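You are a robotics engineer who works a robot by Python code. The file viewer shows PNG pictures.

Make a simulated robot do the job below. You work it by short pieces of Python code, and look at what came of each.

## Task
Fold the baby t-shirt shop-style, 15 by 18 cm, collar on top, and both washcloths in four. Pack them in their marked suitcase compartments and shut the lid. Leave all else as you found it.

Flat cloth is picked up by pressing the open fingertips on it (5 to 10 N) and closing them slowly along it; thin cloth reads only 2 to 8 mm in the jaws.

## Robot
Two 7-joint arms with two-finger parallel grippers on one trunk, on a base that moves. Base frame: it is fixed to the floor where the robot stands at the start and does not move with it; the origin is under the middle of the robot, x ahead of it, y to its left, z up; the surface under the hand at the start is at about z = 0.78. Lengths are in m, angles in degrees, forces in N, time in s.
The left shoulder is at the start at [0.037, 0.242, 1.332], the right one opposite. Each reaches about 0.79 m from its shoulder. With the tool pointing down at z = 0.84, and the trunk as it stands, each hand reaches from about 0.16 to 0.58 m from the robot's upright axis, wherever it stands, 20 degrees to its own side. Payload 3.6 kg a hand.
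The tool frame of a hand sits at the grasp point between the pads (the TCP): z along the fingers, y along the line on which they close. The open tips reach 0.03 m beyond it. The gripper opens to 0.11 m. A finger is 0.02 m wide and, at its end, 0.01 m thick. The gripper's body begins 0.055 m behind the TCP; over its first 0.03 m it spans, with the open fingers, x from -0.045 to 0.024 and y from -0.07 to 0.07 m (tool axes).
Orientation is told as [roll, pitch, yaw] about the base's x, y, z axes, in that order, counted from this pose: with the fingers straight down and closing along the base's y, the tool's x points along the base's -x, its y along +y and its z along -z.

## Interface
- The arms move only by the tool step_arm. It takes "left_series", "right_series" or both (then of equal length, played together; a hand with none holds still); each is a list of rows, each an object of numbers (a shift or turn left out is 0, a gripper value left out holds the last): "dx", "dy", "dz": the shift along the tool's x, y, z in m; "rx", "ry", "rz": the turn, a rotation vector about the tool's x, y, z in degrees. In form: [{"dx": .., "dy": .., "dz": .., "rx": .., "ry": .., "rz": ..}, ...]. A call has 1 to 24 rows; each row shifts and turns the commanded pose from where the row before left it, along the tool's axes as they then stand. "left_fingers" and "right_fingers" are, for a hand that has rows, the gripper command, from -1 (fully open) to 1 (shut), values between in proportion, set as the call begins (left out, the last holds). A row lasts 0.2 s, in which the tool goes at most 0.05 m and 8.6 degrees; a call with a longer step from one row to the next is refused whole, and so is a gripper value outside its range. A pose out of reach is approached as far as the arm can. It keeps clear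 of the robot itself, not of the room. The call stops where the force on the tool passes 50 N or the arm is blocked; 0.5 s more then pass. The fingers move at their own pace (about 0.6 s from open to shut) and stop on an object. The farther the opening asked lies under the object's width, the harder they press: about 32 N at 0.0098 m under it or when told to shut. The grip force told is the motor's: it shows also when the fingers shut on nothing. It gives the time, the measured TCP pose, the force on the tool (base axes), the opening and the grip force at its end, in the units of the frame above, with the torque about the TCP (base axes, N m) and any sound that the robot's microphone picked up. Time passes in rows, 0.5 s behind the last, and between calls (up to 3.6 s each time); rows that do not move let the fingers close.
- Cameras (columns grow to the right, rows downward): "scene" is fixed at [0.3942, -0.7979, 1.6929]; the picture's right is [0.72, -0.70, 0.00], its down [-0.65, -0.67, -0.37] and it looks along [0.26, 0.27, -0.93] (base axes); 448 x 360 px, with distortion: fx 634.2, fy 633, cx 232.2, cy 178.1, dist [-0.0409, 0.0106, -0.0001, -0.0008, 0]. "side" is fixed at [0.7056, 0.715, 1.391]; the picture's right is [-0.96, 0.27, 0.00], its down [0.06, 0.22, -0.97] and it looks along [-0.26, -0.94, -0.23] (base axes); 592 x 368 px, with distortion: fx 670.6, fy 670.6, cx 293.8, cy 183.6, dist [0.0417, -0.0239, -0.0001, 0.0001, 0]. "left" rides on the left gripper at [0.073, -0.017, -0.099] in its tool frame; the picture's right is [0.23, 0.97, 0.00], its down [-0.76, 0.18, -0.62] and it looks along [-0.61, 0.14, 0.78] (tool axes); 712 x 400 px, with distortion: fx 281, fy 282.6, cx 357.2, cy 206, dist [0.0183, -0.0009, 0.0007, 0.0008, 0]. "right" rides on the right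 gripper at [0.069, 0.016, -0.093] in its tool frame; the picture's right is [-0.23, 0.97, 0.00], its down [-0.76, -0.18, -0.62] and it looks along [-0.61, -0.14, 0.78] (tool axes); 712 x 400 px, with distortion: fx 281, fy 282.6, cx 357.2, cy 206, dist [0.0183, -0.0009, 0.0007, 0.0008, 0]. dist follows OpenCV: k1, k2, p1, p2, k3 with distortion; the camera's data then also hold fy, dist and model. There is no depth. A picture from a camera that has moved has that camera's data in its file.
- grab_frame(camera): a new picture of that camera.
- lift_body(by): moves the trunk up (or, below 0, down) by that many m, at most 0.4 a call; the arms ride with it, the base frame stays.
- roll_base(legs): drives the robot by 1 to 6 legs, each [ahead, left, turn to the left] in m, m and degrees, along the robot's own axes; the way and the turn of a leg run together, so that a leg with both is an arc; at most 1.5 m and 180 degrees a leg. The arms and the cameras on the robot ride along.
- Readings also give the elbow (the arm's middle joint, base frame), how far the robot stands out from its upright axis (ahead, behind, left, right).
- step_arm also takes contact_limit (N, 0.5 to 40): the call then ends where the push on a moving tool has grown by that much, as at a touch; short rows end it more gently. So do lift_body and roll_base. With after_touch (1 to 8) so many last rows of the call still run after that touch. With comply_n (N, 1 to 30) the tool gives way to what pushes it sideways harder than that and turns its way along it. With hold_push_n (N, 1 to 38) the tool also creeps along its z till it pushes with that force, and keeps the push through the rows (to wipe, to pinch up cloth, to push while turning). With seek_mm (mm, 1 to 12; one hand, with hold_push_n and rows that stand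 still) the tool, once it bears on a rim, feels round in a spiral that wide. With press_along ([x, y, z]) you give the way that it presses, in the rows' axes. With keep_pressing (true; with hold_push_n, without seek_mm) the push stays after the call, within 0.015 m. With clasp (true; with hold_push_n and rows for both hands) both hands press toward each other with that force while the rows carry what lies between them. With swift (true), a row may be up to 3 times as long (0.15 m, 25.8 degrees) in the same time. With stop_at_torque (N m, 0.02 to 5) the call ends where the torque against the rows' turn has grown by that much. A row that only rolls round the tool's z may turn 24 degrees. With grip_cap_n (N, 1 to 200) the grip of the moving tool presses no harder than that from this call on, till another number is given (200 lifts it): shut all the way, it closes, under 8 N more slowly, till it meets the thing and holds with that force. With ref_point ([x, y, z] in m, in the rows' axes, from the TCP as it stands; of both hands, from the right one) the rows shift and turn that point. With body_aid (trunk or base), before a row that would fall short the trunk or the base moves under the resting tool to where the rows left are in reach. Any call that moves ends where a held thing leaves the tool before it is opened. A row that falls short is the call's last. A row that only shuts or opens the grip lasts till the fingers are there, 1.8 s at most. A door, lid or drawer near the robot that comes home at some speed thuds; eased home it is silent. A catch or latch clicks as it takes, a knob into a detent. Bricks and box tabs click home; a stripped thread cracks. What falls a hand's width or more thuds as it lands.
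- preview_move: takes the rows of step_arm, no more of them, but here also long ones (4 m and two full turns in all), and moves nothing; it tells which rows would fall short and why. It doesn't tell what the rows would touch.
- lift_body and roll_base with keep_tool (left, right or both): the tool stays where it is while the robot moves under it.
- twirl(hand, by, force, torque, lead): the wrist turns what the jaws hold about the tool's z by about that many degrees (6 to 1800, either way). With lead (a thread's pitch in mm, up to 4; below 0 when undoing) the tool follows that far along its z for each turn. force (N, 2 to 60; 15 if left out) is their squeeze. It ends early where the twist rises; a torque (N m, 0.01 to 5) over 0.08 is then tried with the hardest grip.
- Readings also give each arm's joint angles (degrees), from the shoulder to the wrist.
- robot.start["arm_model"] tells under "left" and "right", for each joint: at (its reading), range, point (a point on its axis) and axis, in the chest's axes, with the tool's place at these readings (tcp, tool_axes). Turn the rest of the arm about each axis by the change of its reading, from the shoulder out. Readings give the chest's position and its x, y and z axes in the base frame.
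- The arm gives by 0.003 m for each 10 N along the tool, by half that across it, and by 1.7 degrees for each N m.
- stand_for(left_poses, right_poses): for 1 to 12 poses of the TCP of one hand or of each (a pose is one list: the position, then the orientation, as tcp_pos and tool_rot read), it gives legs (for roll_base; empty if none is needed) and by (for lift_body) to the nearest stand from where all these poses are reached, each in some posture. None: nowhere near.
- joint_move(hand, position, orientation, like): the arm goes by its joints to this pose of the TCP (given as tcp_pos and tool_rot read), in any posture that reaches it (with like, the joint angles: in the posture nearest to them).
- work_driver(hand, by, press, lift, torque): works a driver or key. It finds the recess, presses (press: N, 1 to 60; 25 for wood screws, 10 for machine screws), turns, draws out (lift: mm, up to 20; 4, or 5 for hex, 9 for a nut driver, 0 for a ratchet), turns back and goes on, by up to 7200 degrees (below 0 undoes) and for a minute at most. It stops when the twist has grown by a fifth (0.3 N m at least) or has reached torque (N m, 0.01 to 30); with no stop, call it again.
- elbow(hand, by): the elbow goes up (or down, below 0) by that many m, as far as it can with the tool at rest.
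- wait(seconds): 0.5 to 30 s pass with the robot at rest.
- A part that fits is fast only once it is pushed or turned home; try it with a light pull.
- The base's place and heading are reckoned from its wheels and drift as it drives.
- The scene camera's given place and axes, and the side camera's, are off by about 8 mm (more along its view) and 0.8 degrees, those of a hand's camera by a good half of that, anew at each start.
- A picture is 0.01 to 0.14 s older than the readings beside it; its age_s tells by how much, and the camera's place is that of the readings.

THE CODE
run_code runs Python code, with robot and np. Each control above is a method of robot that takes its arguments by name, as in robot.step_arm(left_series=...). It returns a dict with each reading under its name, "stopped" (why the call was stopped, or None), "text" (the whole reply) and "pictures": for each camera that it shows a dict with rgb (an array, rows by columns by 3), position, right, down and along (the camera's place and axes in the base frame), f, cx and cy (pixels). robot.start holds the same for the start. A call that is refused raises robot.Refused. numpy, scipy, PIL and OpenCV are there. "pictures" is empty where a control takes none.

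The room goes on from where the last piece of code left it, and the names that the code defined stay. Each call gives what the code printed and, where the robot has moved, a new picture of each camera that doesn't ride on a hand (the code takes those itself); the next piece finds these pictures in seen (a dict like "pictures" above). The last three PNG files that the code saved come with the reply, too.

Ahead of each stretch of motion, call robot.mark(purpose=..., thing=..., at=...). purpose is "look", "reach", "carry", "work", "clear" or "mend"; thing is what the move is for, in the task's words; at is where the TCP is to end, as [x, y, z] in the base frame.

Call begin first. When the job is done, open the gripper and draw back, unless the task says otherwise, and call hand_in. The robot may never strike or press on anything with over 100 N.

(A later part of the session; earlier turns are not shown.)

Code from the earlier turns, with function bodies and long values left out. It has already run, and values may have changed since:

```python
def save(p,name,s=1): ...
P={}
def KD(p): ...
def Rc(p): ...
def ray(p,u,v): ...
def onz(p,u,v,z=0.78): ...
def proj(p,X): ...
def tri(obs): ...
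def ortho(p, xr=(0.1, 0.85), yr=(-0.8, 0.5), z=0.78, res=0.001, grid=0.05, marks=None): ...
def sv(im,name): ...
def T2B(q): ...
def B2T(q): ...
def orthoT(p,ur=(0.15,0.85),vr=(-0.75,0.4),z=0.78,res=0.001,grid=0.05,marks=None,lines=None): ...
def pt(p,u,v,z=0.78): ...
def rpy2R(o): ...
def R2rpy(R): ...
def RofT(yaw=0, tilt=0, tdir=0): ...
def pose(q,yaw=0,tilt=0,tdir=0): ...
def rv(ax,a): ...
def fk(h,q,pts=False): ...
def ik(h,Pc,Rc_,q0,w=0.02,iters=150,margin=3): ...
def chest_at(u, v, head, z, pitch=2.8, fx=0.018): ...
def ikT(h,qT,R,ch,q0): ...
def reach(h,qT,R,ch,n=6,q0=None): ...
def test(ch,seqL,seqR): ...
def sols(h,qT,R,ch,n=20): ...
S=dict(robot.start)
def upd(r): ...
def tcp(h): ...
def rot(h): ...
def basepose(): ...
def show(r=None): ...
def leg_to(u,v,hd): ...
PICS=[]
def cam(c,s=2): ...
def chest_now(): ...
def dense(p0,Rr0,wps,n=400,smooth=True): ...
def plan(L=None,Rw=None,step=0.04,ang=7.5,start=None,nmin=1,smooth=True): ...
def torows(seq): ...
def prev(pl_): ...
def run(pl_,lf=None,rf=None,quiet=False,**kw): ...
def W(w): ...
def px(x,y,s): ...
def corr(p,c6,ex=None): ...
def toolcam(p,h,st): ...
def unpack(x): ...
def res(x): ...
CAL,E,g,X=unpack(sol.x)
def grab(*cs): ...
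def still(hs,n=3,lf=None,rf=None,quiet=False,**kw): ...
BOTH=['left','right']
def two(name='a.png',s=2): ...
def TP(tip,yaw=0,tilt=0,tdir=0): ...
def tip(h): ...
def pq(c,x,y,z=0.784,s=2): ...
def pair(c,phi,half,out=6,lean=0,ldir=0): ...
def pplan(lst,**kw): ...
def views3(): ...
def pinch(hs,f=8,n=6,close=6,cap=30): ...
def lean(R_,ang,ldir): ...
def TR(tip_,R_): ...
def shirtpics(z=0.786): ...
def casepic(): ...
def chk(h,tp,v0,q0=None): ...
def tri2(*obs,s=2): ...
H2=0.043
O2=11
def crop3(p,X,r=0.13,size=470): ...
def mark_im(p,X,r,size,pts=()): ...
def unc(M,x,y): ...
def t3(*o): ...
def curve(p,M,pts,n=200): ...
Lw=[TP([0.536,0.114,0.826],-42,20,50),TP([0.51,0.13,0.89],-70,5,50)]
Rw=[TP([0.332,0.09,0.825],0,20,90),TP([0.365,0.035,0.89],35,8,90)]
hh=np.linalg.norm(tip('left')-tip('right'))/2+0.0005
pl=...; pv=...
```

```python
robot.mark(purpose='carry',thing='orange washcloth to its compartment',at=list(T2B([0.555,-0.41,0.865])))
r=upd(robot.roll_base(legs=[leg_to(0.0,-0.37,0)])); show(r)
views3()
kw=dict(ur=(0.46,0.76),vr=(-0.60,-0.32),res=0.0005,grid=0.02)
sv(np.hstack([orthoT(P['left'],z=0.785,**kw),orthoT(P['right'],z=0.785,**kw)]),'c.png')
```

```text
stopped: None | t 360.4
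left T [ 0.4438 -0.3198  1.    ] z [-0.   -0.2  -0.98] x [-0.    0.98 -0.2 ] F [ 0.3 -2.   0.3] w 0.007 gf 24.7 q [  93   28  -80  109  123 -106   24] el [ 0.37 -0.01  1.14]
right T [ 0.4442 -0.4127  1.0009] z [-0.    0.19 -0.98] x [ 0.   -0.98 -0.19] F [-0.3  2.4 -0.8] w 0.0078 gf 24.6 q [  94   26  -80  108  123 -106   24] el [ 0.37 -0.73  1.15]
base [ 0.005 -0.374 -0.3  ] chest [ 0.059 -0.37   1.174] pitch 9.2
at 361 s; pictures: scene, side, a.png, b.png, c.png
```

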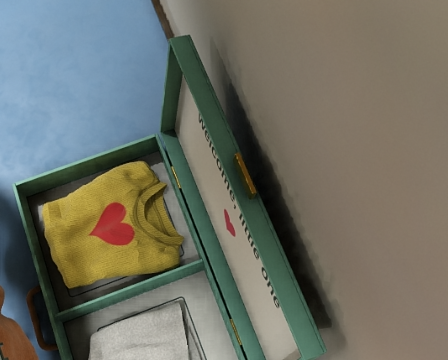

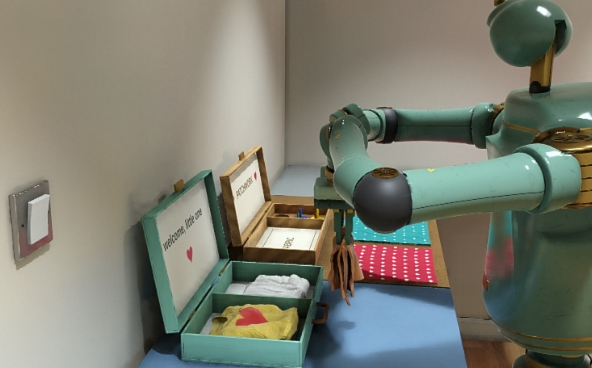

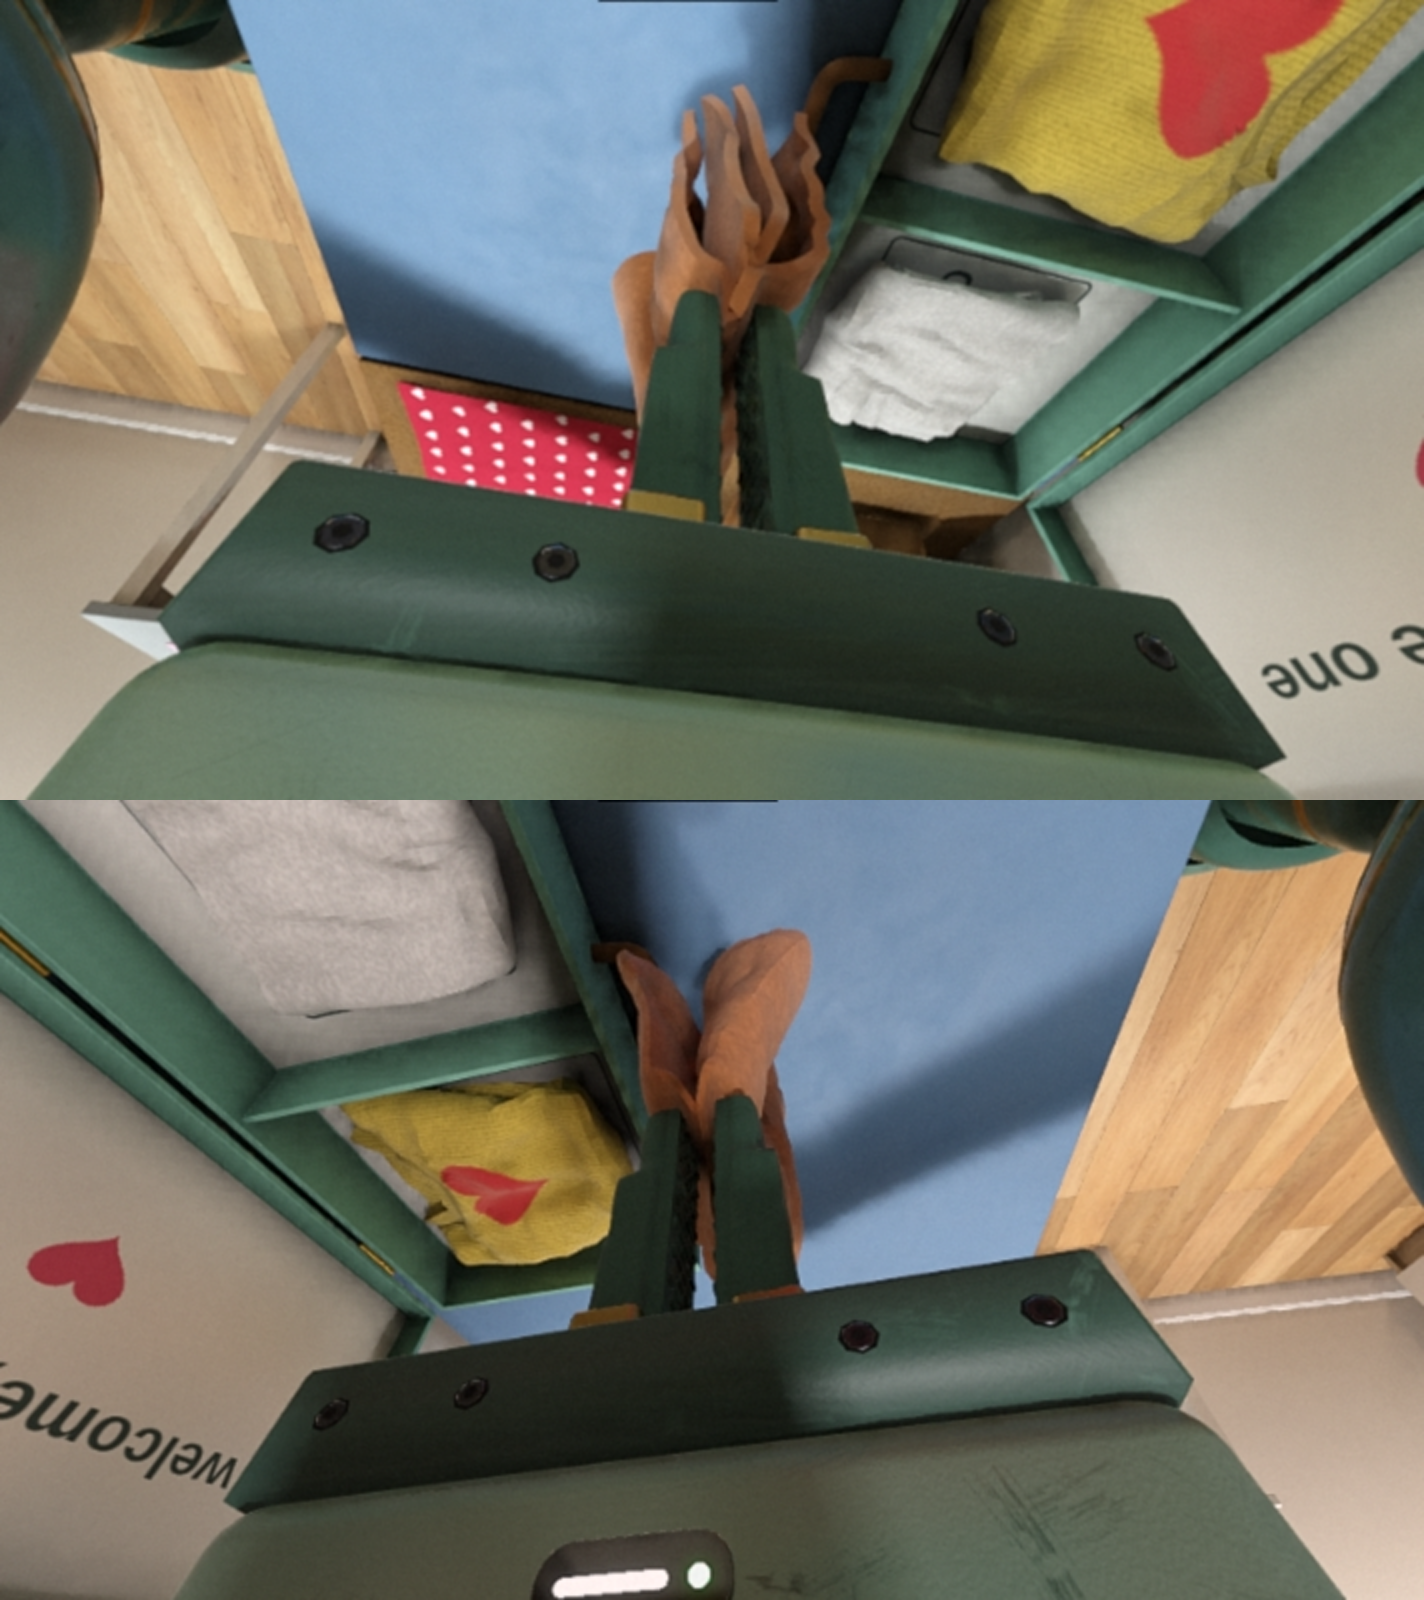

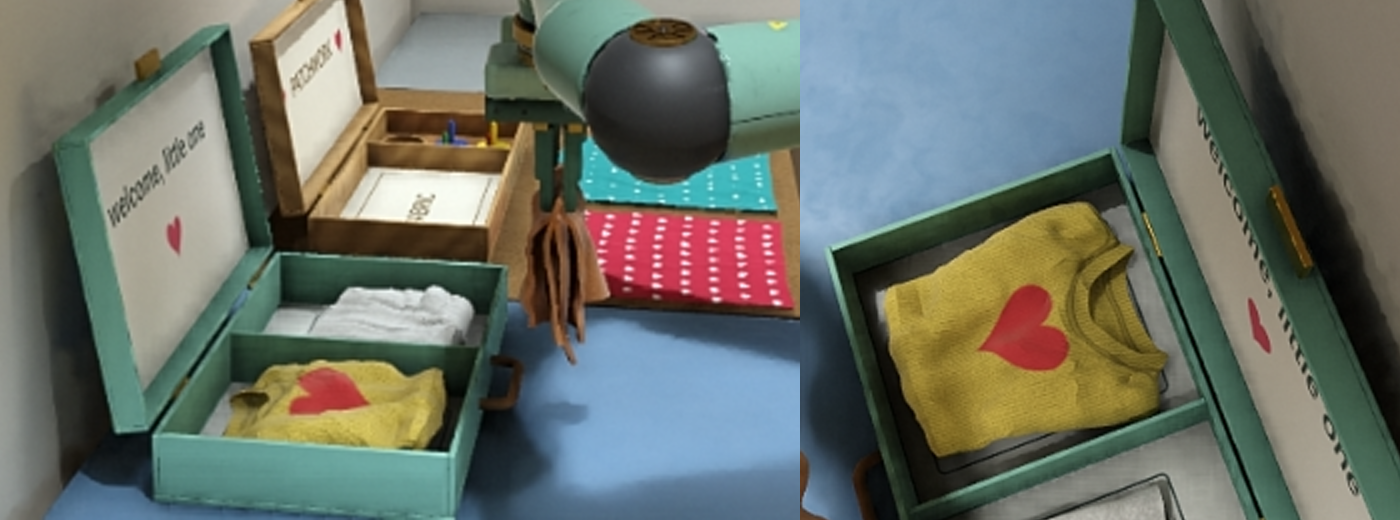

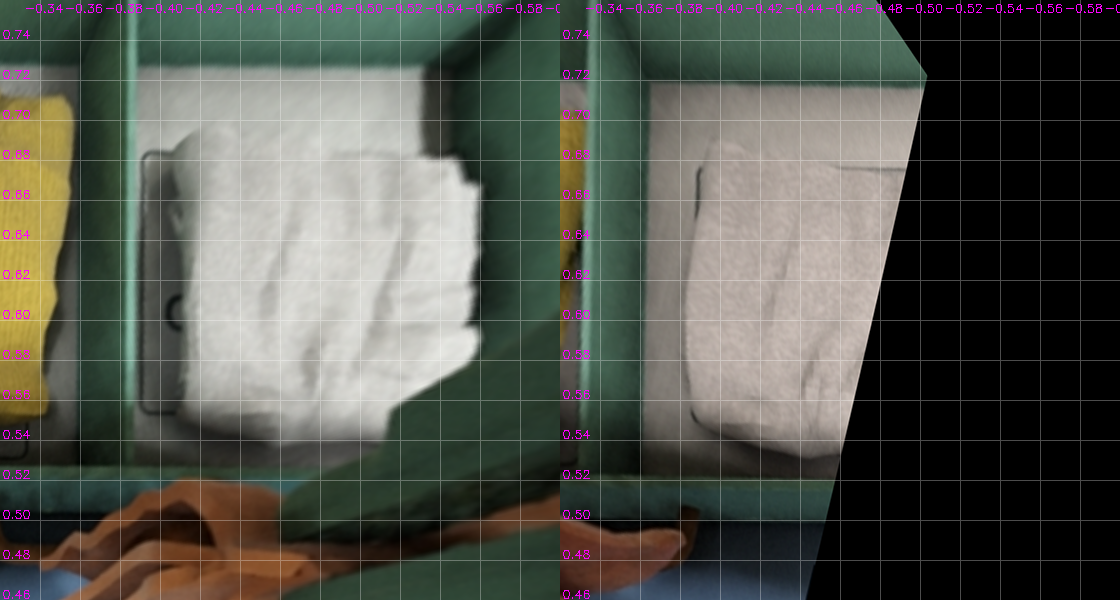

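```python
hh=0.0395; vc=-0.456
pl=pplan([([u,v,z],90,hh,O2,l,0) for u,v,z,l in [(0.54,-0.43,0.985,10),(0.62,vc,0.968,18),(0.668,vc,0.948,24),(0.686,vc,0.928,27),(0.688,vc,0.912,29)]],step=0.022)
pv=prev(pl)
if 'every row' in pv['text']:
    run(pl,lf=1,rf=1)
    views3()
```

```text
preview 14 rows: every row is in reach
stopped: None | t 364.3
left T [ 0.6737 -0.4115  0.9377] z [ 0.47 -0.19 -0.86] x [ 0.09  0.98 -0.17] F [ 0.3  0.3 -0.6] w 0.0064 gf 23.0 q [ 86  -2 -78  52  77 -76 -16] el [ 0.38 -0.17  1.1 ]
right T [ 0.6736 -0.5014  0.9381] z [ 0.47  0.19 -0.86] x [ 0.09 -0.98 -0.17] F [ 0.3 -0.1  0. ] w 0.0072 gf 22.8 q [ 79  25 -69  74  80 -80 -24] el [ 0.36 -0.72  1.08]
base [ 0.005 -0.374 -0.3  ] chest [ 0.059 -0.371  1.174] pitch 9.2
at 364 s; pictures: scene, side, a.png, b.png
```

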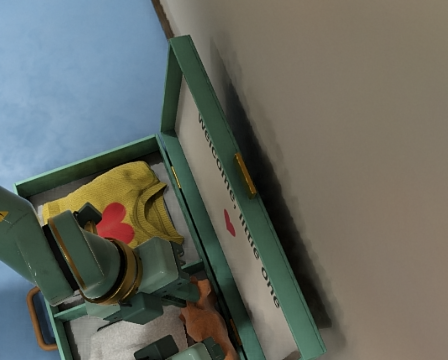

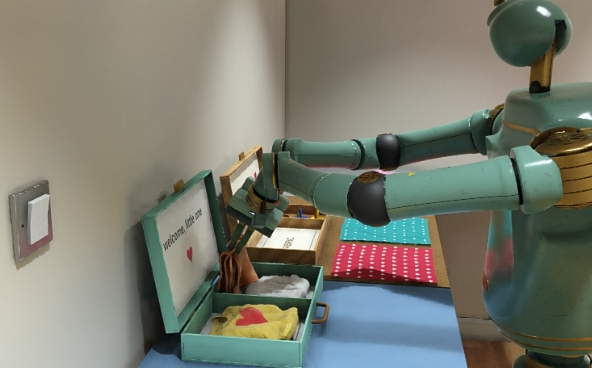

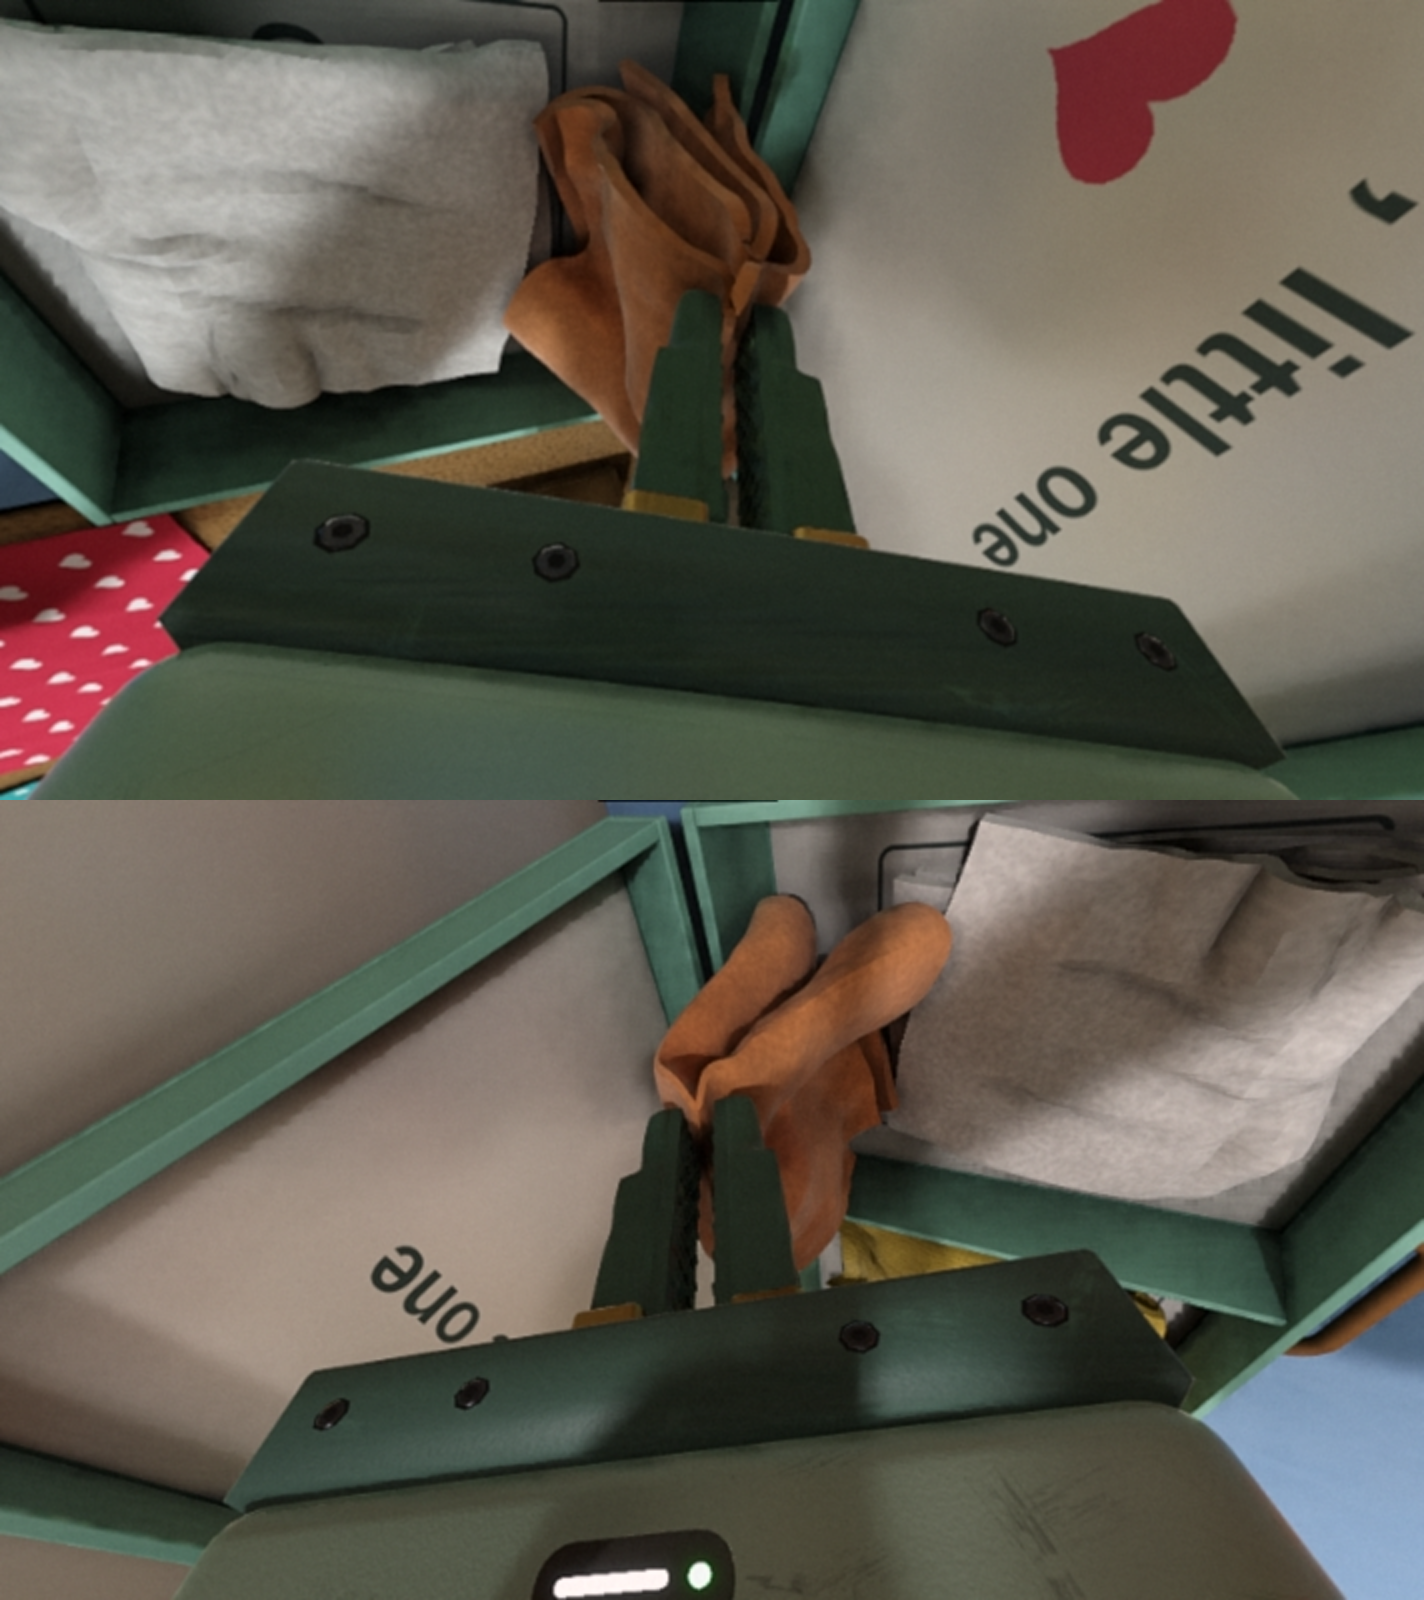

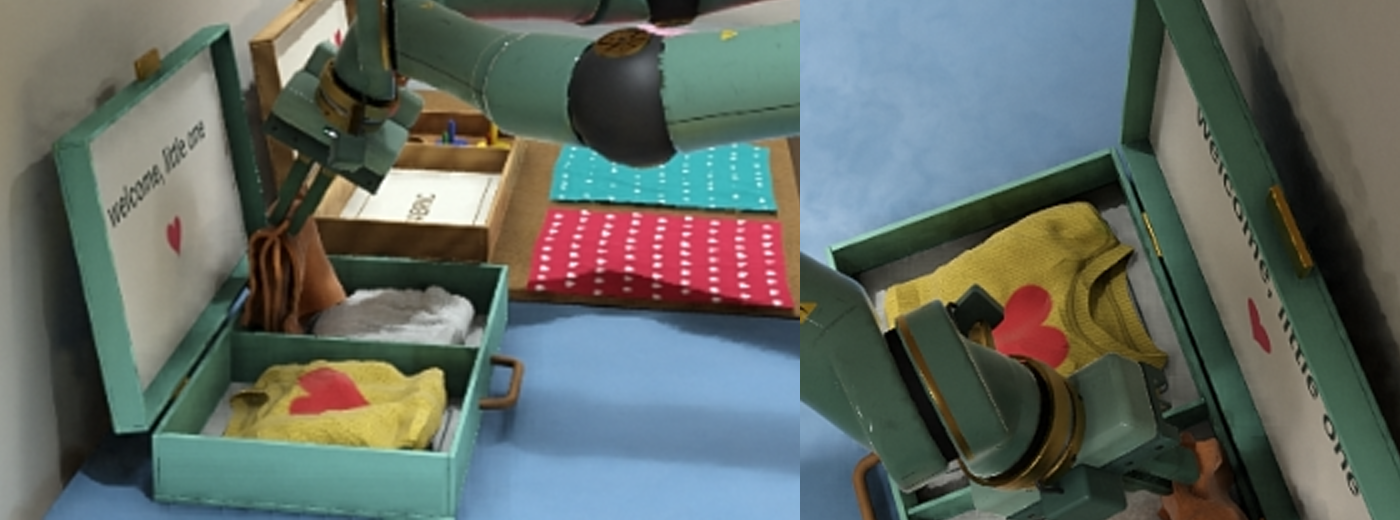

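```python
pl=pplan([([u,vc,z],90,hh,O2,l,0) for u,z,l in [(0.66,0.903,31),(0.62,0.883,32),(0.588,0.862,30),(0.566,0.845,28)]],step=0.018)
pv=prev(pl)
if 'every row' in pv['text']:
    run(pl,lf=1,rf=1)
    views3()
    kw=dict(ur=(0.50,0.76),vr=(-0.58,-0.33),res=0.0004,grid=0.02)
    sv(np.hstack([orthoT(P['left'],z=0.82,**kw),orthoT(P['right'],z=0.82,**kw)]),'c.png')
```

```text
preview 8 rows: every row is in reach
stopped: None | t 366.5
left T [ 0.5522 -0.4114  0.8707] z [ 0.46 -0.19 -0.87] x [ 0.09  0.98 -0.17] F [ 0.5  0.3 -0.4] w 0.0064 gf 22.7 q [ 77  10 -86  87  67 -85  12] el [ 0.37 -0.1   1.05]
right T [ 0.5519 -0.5016  0.871 ] z [ 0.46  0.19 -0.87] x [ 0.09 -0.98 -0.17] F [ 0.5  0.  -0.1] w 0.0072 gf 22.4 q [ 67  38 -74 104  68 -82  -3] el [ 0.31 -0.78  1.04]
base [ 0.005 -0.374 -0.3  ] chest [ 0.059 -0.371  1.174] pitch 9.2
at 366 s; pictures: scene, side, a.png, b.png, c.png
```

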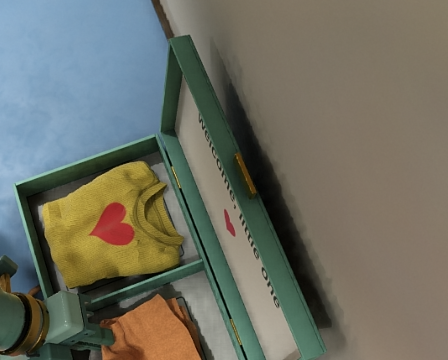

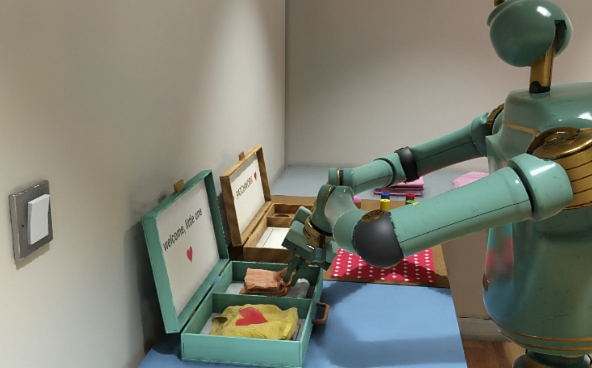

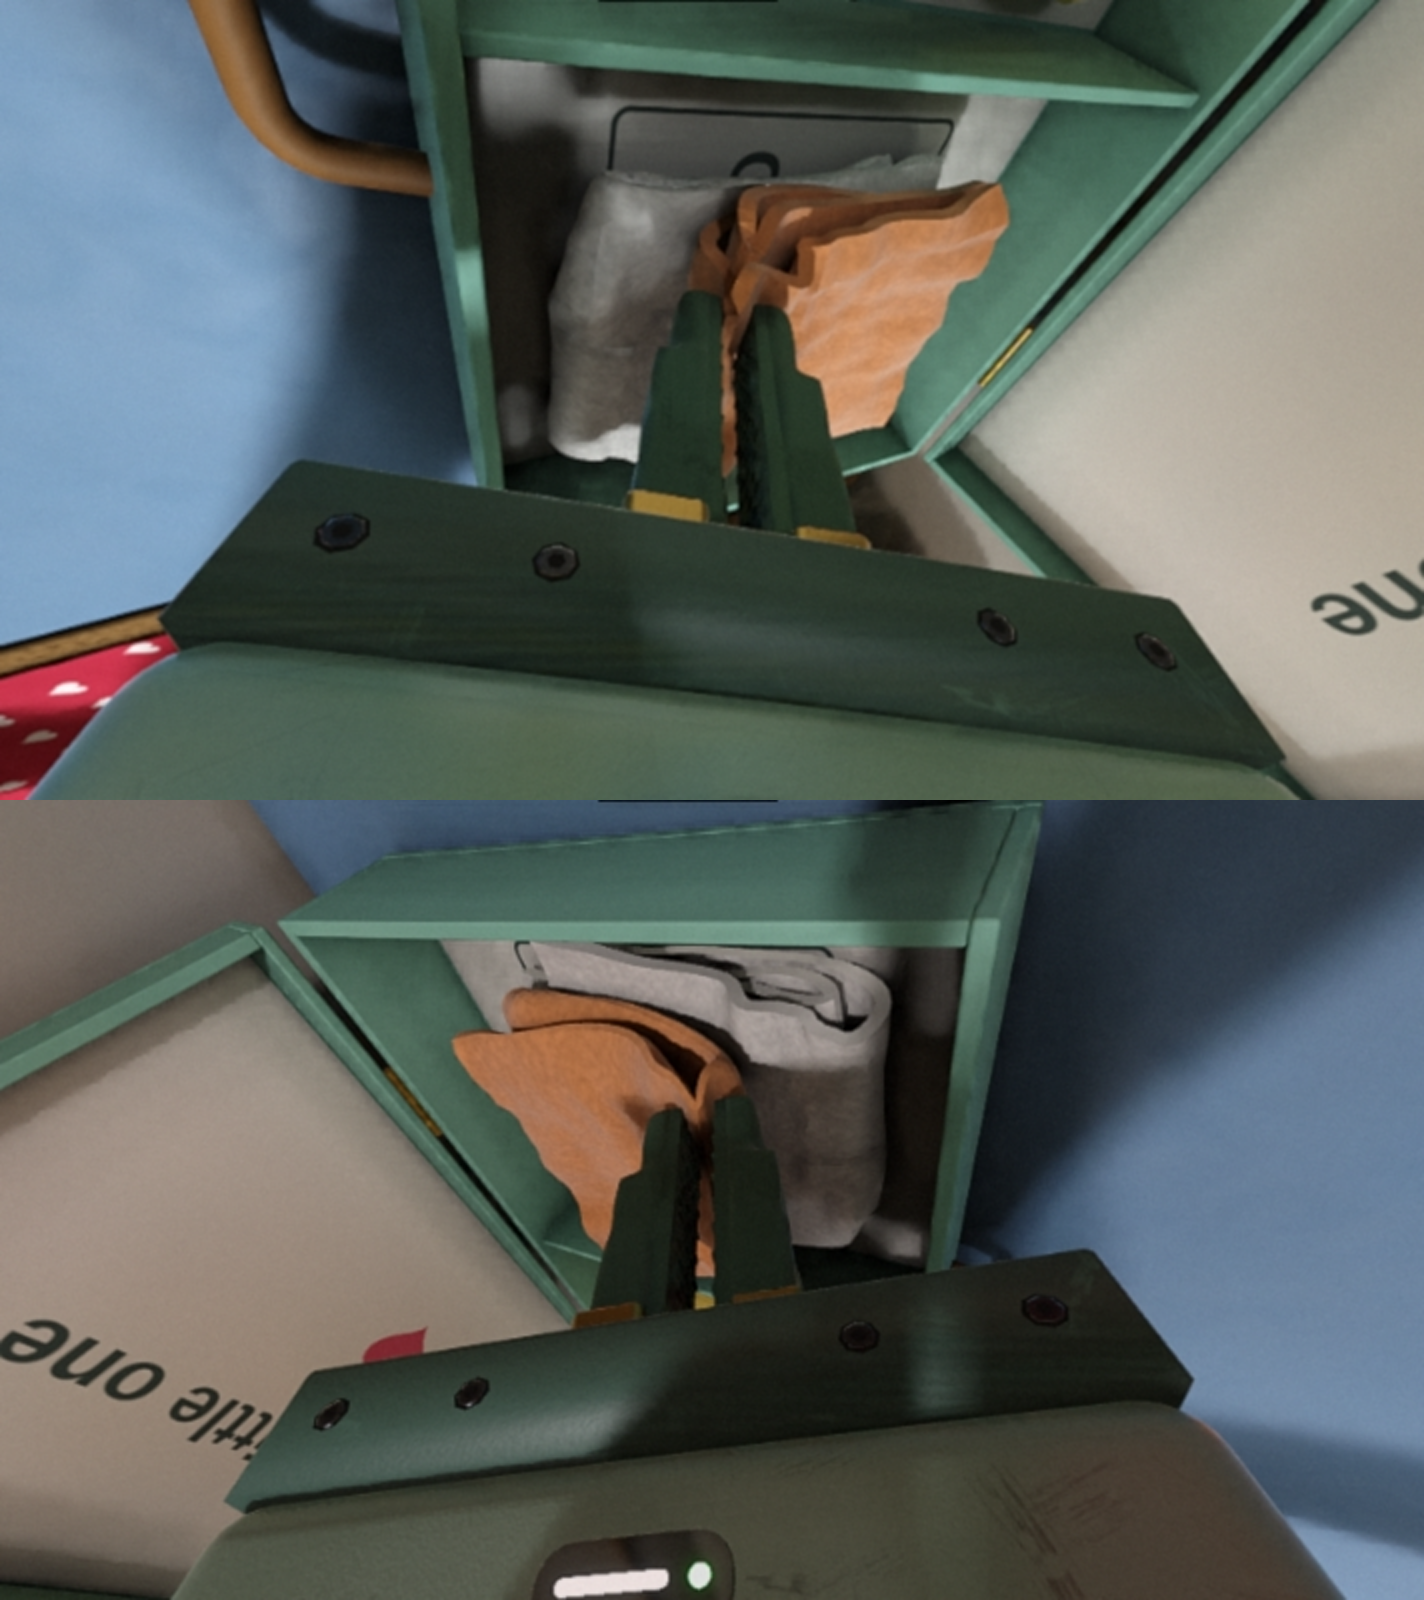

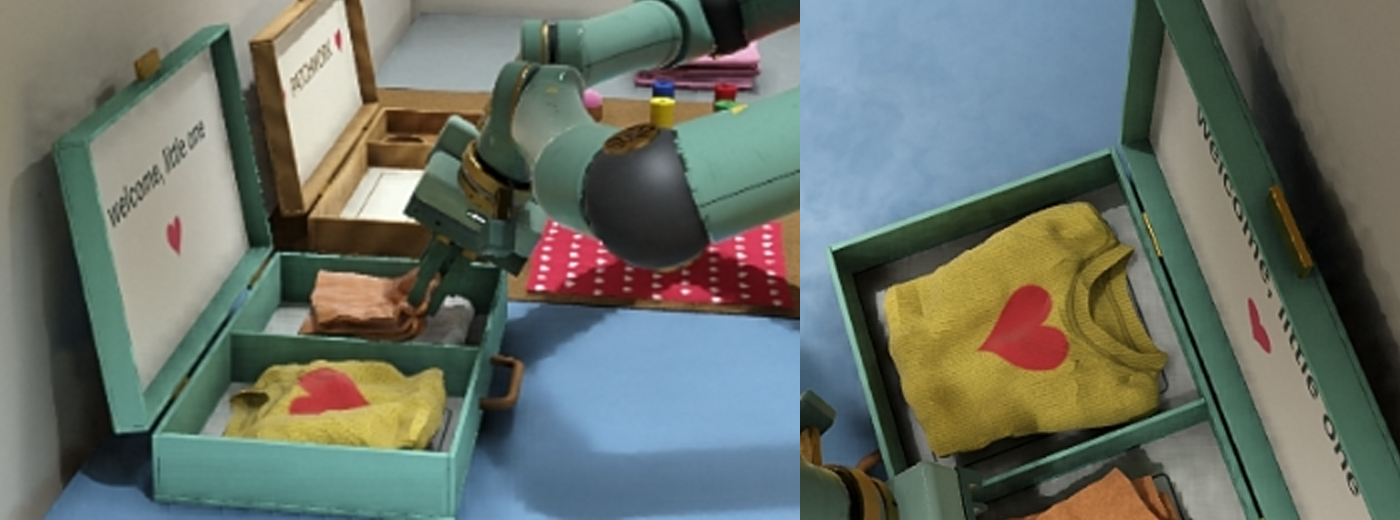

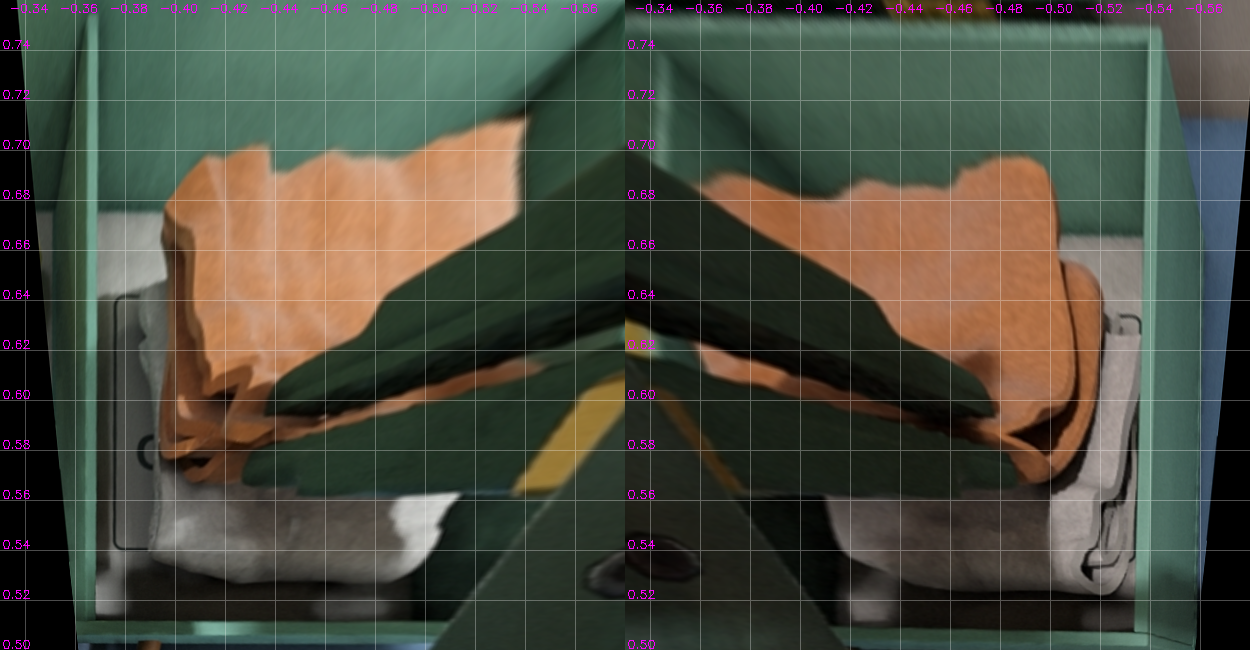

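```python
run(pplan([([0.561,vc,0.835],90,hh,O2,28,0)],step=0.012),lf=1,rf=1,quiet=True)
robot.mark(purpose='clear',thing='orange washcloth',at=list(T2B([0.52,-0.37,0.98])))
still(BOTH,2,lf=W(0.028),rf=W(0.028),quiet=True)
run(pplan([([0.548,vc,0.862],90,hh,O2,26,0),([0.535,vc,0.905],90,hh+0.01,O2-3,16,0),([0.52,vc+0.015,0.95],90,0.075,3,5,0)],step=0.03))
views3()
kw=dict(ur=(0.50,0.76),vr=(-0.58,-0.33),res=0.0004,grid=0.02)
sv(np.hstack([orthoT(P['left'],z=0.825,**kw),orthoT(P['right'],z=0.825,**kw)]),'c.png')
```

```text
stopped: None | t 374.0
left T [ 0.5168 -0.3648  0.9804] z [ 0.09 -0.05 -0.99] x [ 0.01  1.   -0.05] F [ 0.6  0.5 -0.1] w 0.0284 gf 0.1 q [  93   13  -82   86  116 -112   19] el [ 0.39 -0.09  1.14]
right T [ 0.517  -0.5166  0.9809] z [ 0.08  0.05 -1.  ] x [ 0.   -1.   -0.05] F [ 0.3 -0.1 -0.4] w 0.028 gf 0.0 q [  90   35  -78  100  118 -114   10] el [ 0.35 -0.77  1.13]
base [ 0.005 -0.374 -0.3  ] chest [ 0.059 -0.37   1.174] pitch 9.2
at 374 s; pictures: scene, side, a.png, b.png, c.png
```

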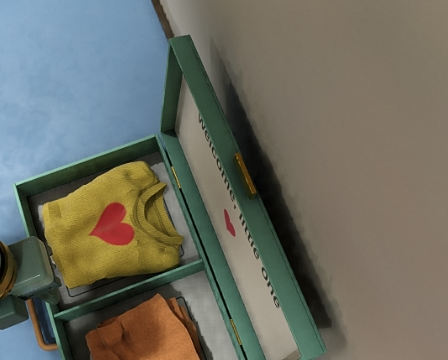

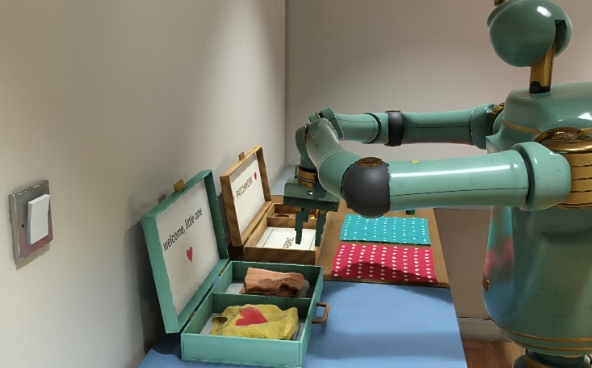

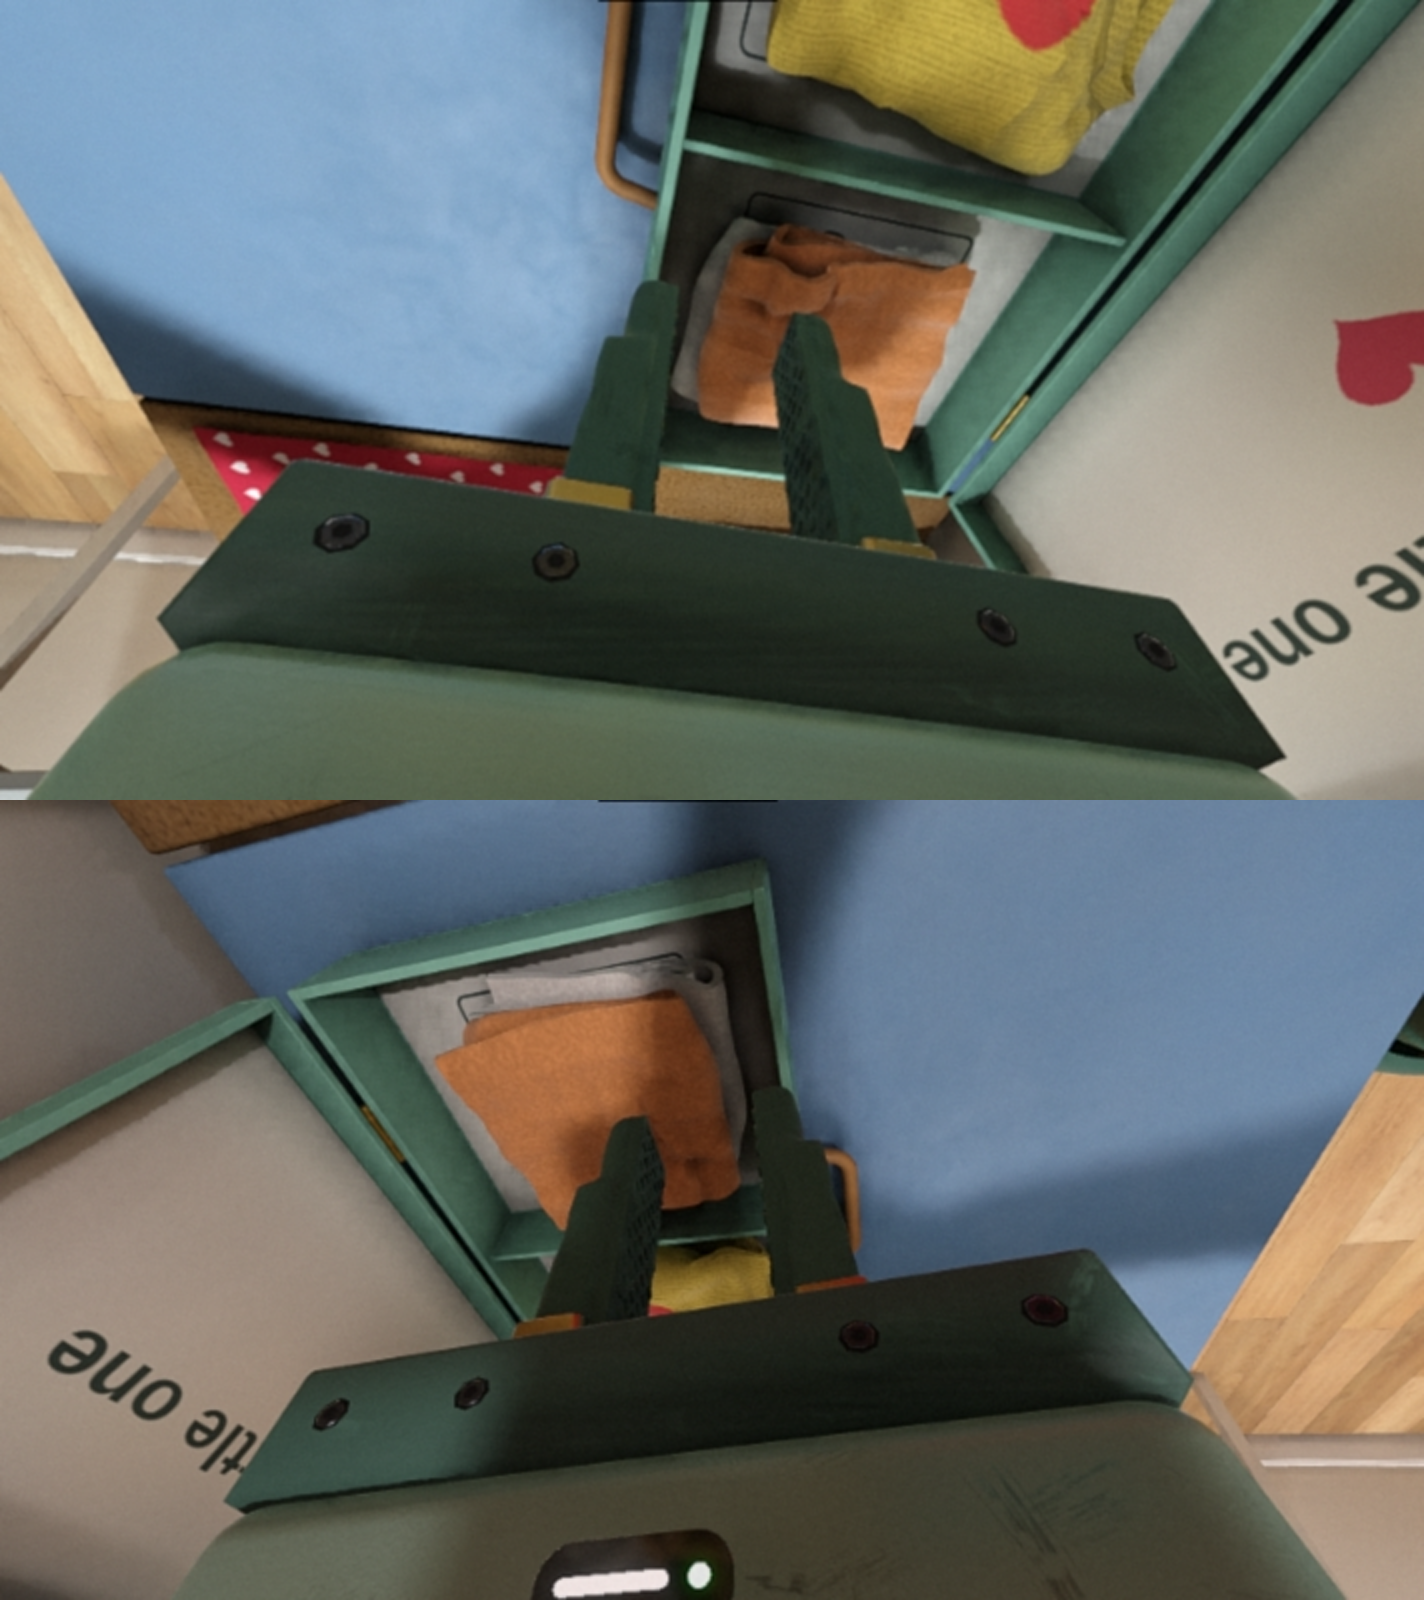

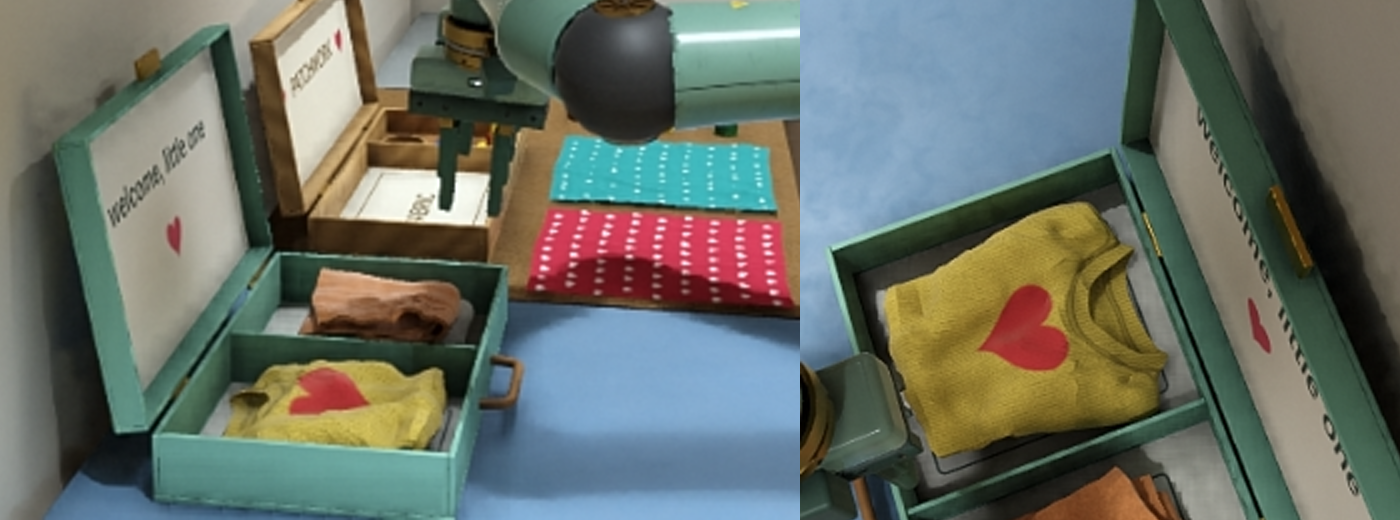

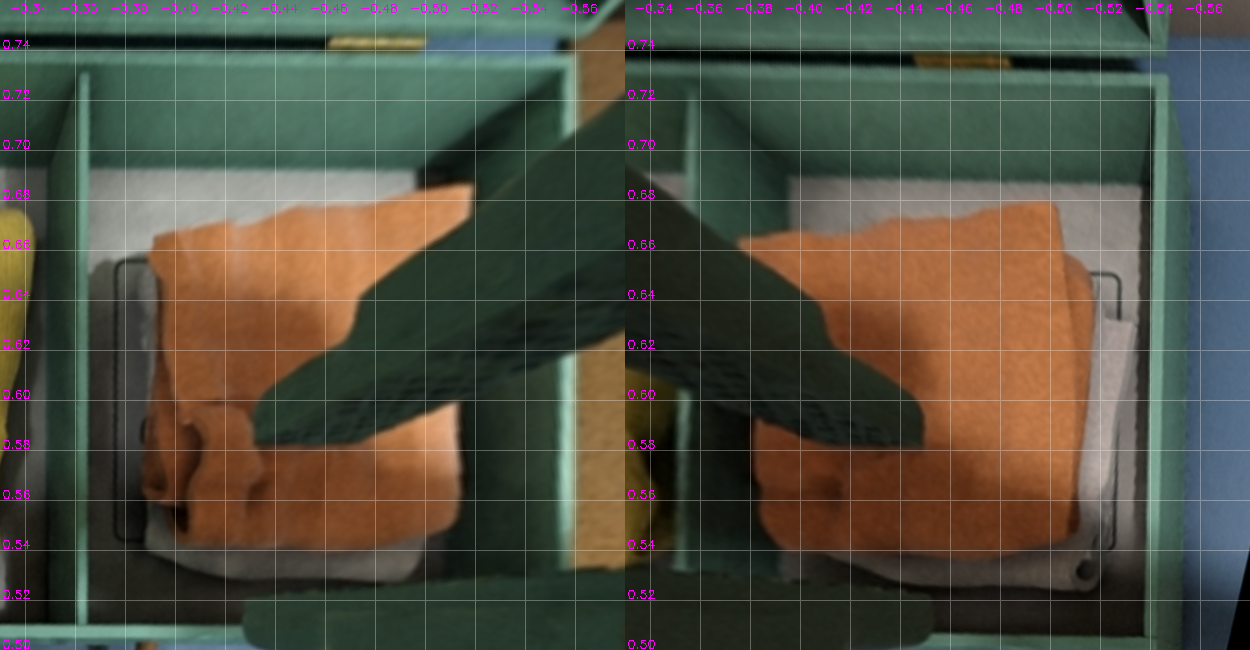

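```python
Xs=[0.64,-0.259,0.805]
cand=[]
for i,(c,p) in enumerate(PICS):
    if c in('left','right') and i>=105:
        q=corr(p,CAL[c]); ok=[]
        for X in ([0.66,-0.172,0.805],[0.66,-0.346,0.805]):
            if (T2B(X)-q['position'])@q['along']>0.05:
                uv=np.array(proj(q,T2B(X))).ravel()[:2]; ok.append(bool(10<uv[0]<700 and 5<uv[1]<225))
            else: ok.append(False)
        if any(ok): cand.append(i); print(i,c,B2T(q['position']).round(2),ok)
kw=dict(ur=(0.49,0.74),vr=(-0.38,-0.14),res=0.00035,grid=0.01)
sv(orthoT(P['scene'],z=0.803,**kw),'c.png')
```

```text
105 left [ 0.49 -0.12  0.91] [True, False]
106 right [ 0.48 -0.4   0.92] [False, True]
109 left [ 0.38 -0.04  1.11] [True, False]
110 right [ 0.38 -0.48  1.11] [False, True]
113 left [ 0.38 -0.04  1.11] [True, False]
114 right [ 0.38 -0.48  1.11] [False, True]
118 right [ 0.46 -0.31  1.07] [True, False]
122 right [ 0.46 -0.31  1.07] [True, False]
126 right [ 0.46 -0.31  1.07] [True, False]
134 right [ 0.47 -0.18  1.15] [True, False]
142 right [ 0.41 -0.18  0.92] [True, False]
146 right [ 0.43 -0.18  1.  ] [True, False]
151 left [0.42 0.07 1.08] [True, False]
152 right [ 0.42 -0.2   1.09] [True, False]
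155 left [0.42 0.07 1.08] [True, False]
156 right [ 0.42 -0.2   1.08] [True, False]
157 left [ 0.42 -0.23  1.08] [False, True]
158 right [ 0.42 -0.51  1.08] [False, True]
162 right [ 0.61 -0.59  1.  ] [False, True]
166 right [ 0.61 -0.6   0.99] [False, True]
169 left [ 0.49 -0.32  0.92] [False, True]
173 left [ 0.46 -0.29  1.07] [False, True]
185 left [ 0.3  -0.27  1.21] [True, True]
189 left [0.3  0.03 1.21] [True, True]
190 right [ 0.46 -0.3   1.08] [True, False]
194 right [ 0.46 -0.3   1.08] [True, False]
208 left [0.49 0.12 1.18] [True, False]
212 left [ 0.5  -0.07  1.02] [True, False]
226 left [ 0.43 -0.23  1.08] [False, True]
227 right [ 0.42 -0.51  1.09] [False, True]
231 right [ 0.61 -0.6   1.01] [False, True]
235 right [ 0.49 -0.6   0.94] [False, True]
238 left [ 0.49 -0.29  1.07] [False, True]
239 right [ 0.49 -0.6   1.08] [False, True]
at 374 s; pictures: c.png
```

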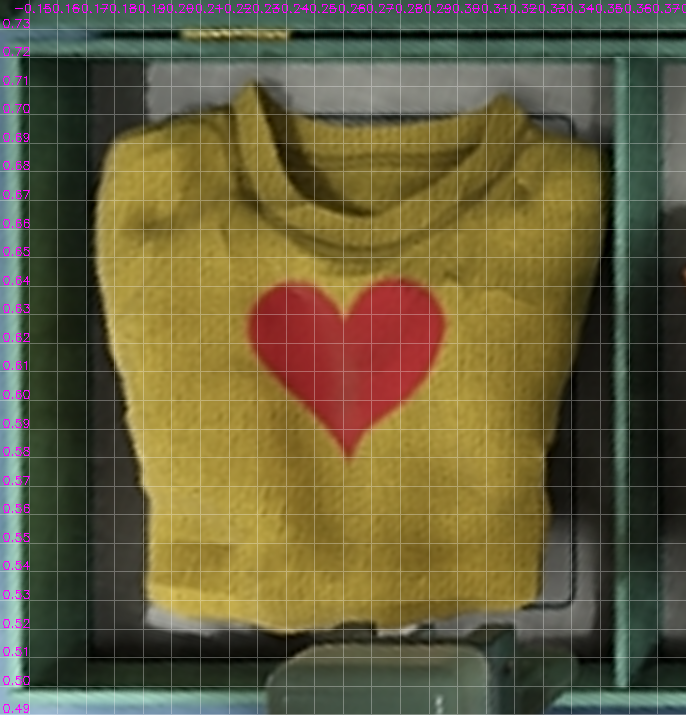

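```python
def pic(i): c,p=PICS[i]; return corr(p,CAL[c])
row1=[crop3(pic(i),X,r,480)[0] for i,X,r in [(212,[0.63,-0.2,0.805],0.11),(208,[0.63,-0.23,0.805],0.12),(142,[0.64,-0.19,0.805],0.07)]]
row2=[crop3(pic(i),X,r,480)[0] for i,X,r in [(227,[0.63,-0.29,0.805],0.11),(106,[0.64,-0.32,0.805],0.08),(189,[0.63,-0.26,0.805],0.12)]]
sv(np.vstack([np.hstack(row1),np.hstack(row2)]),'a.png')
```

```text
at 374 s; pictures: a.png
```

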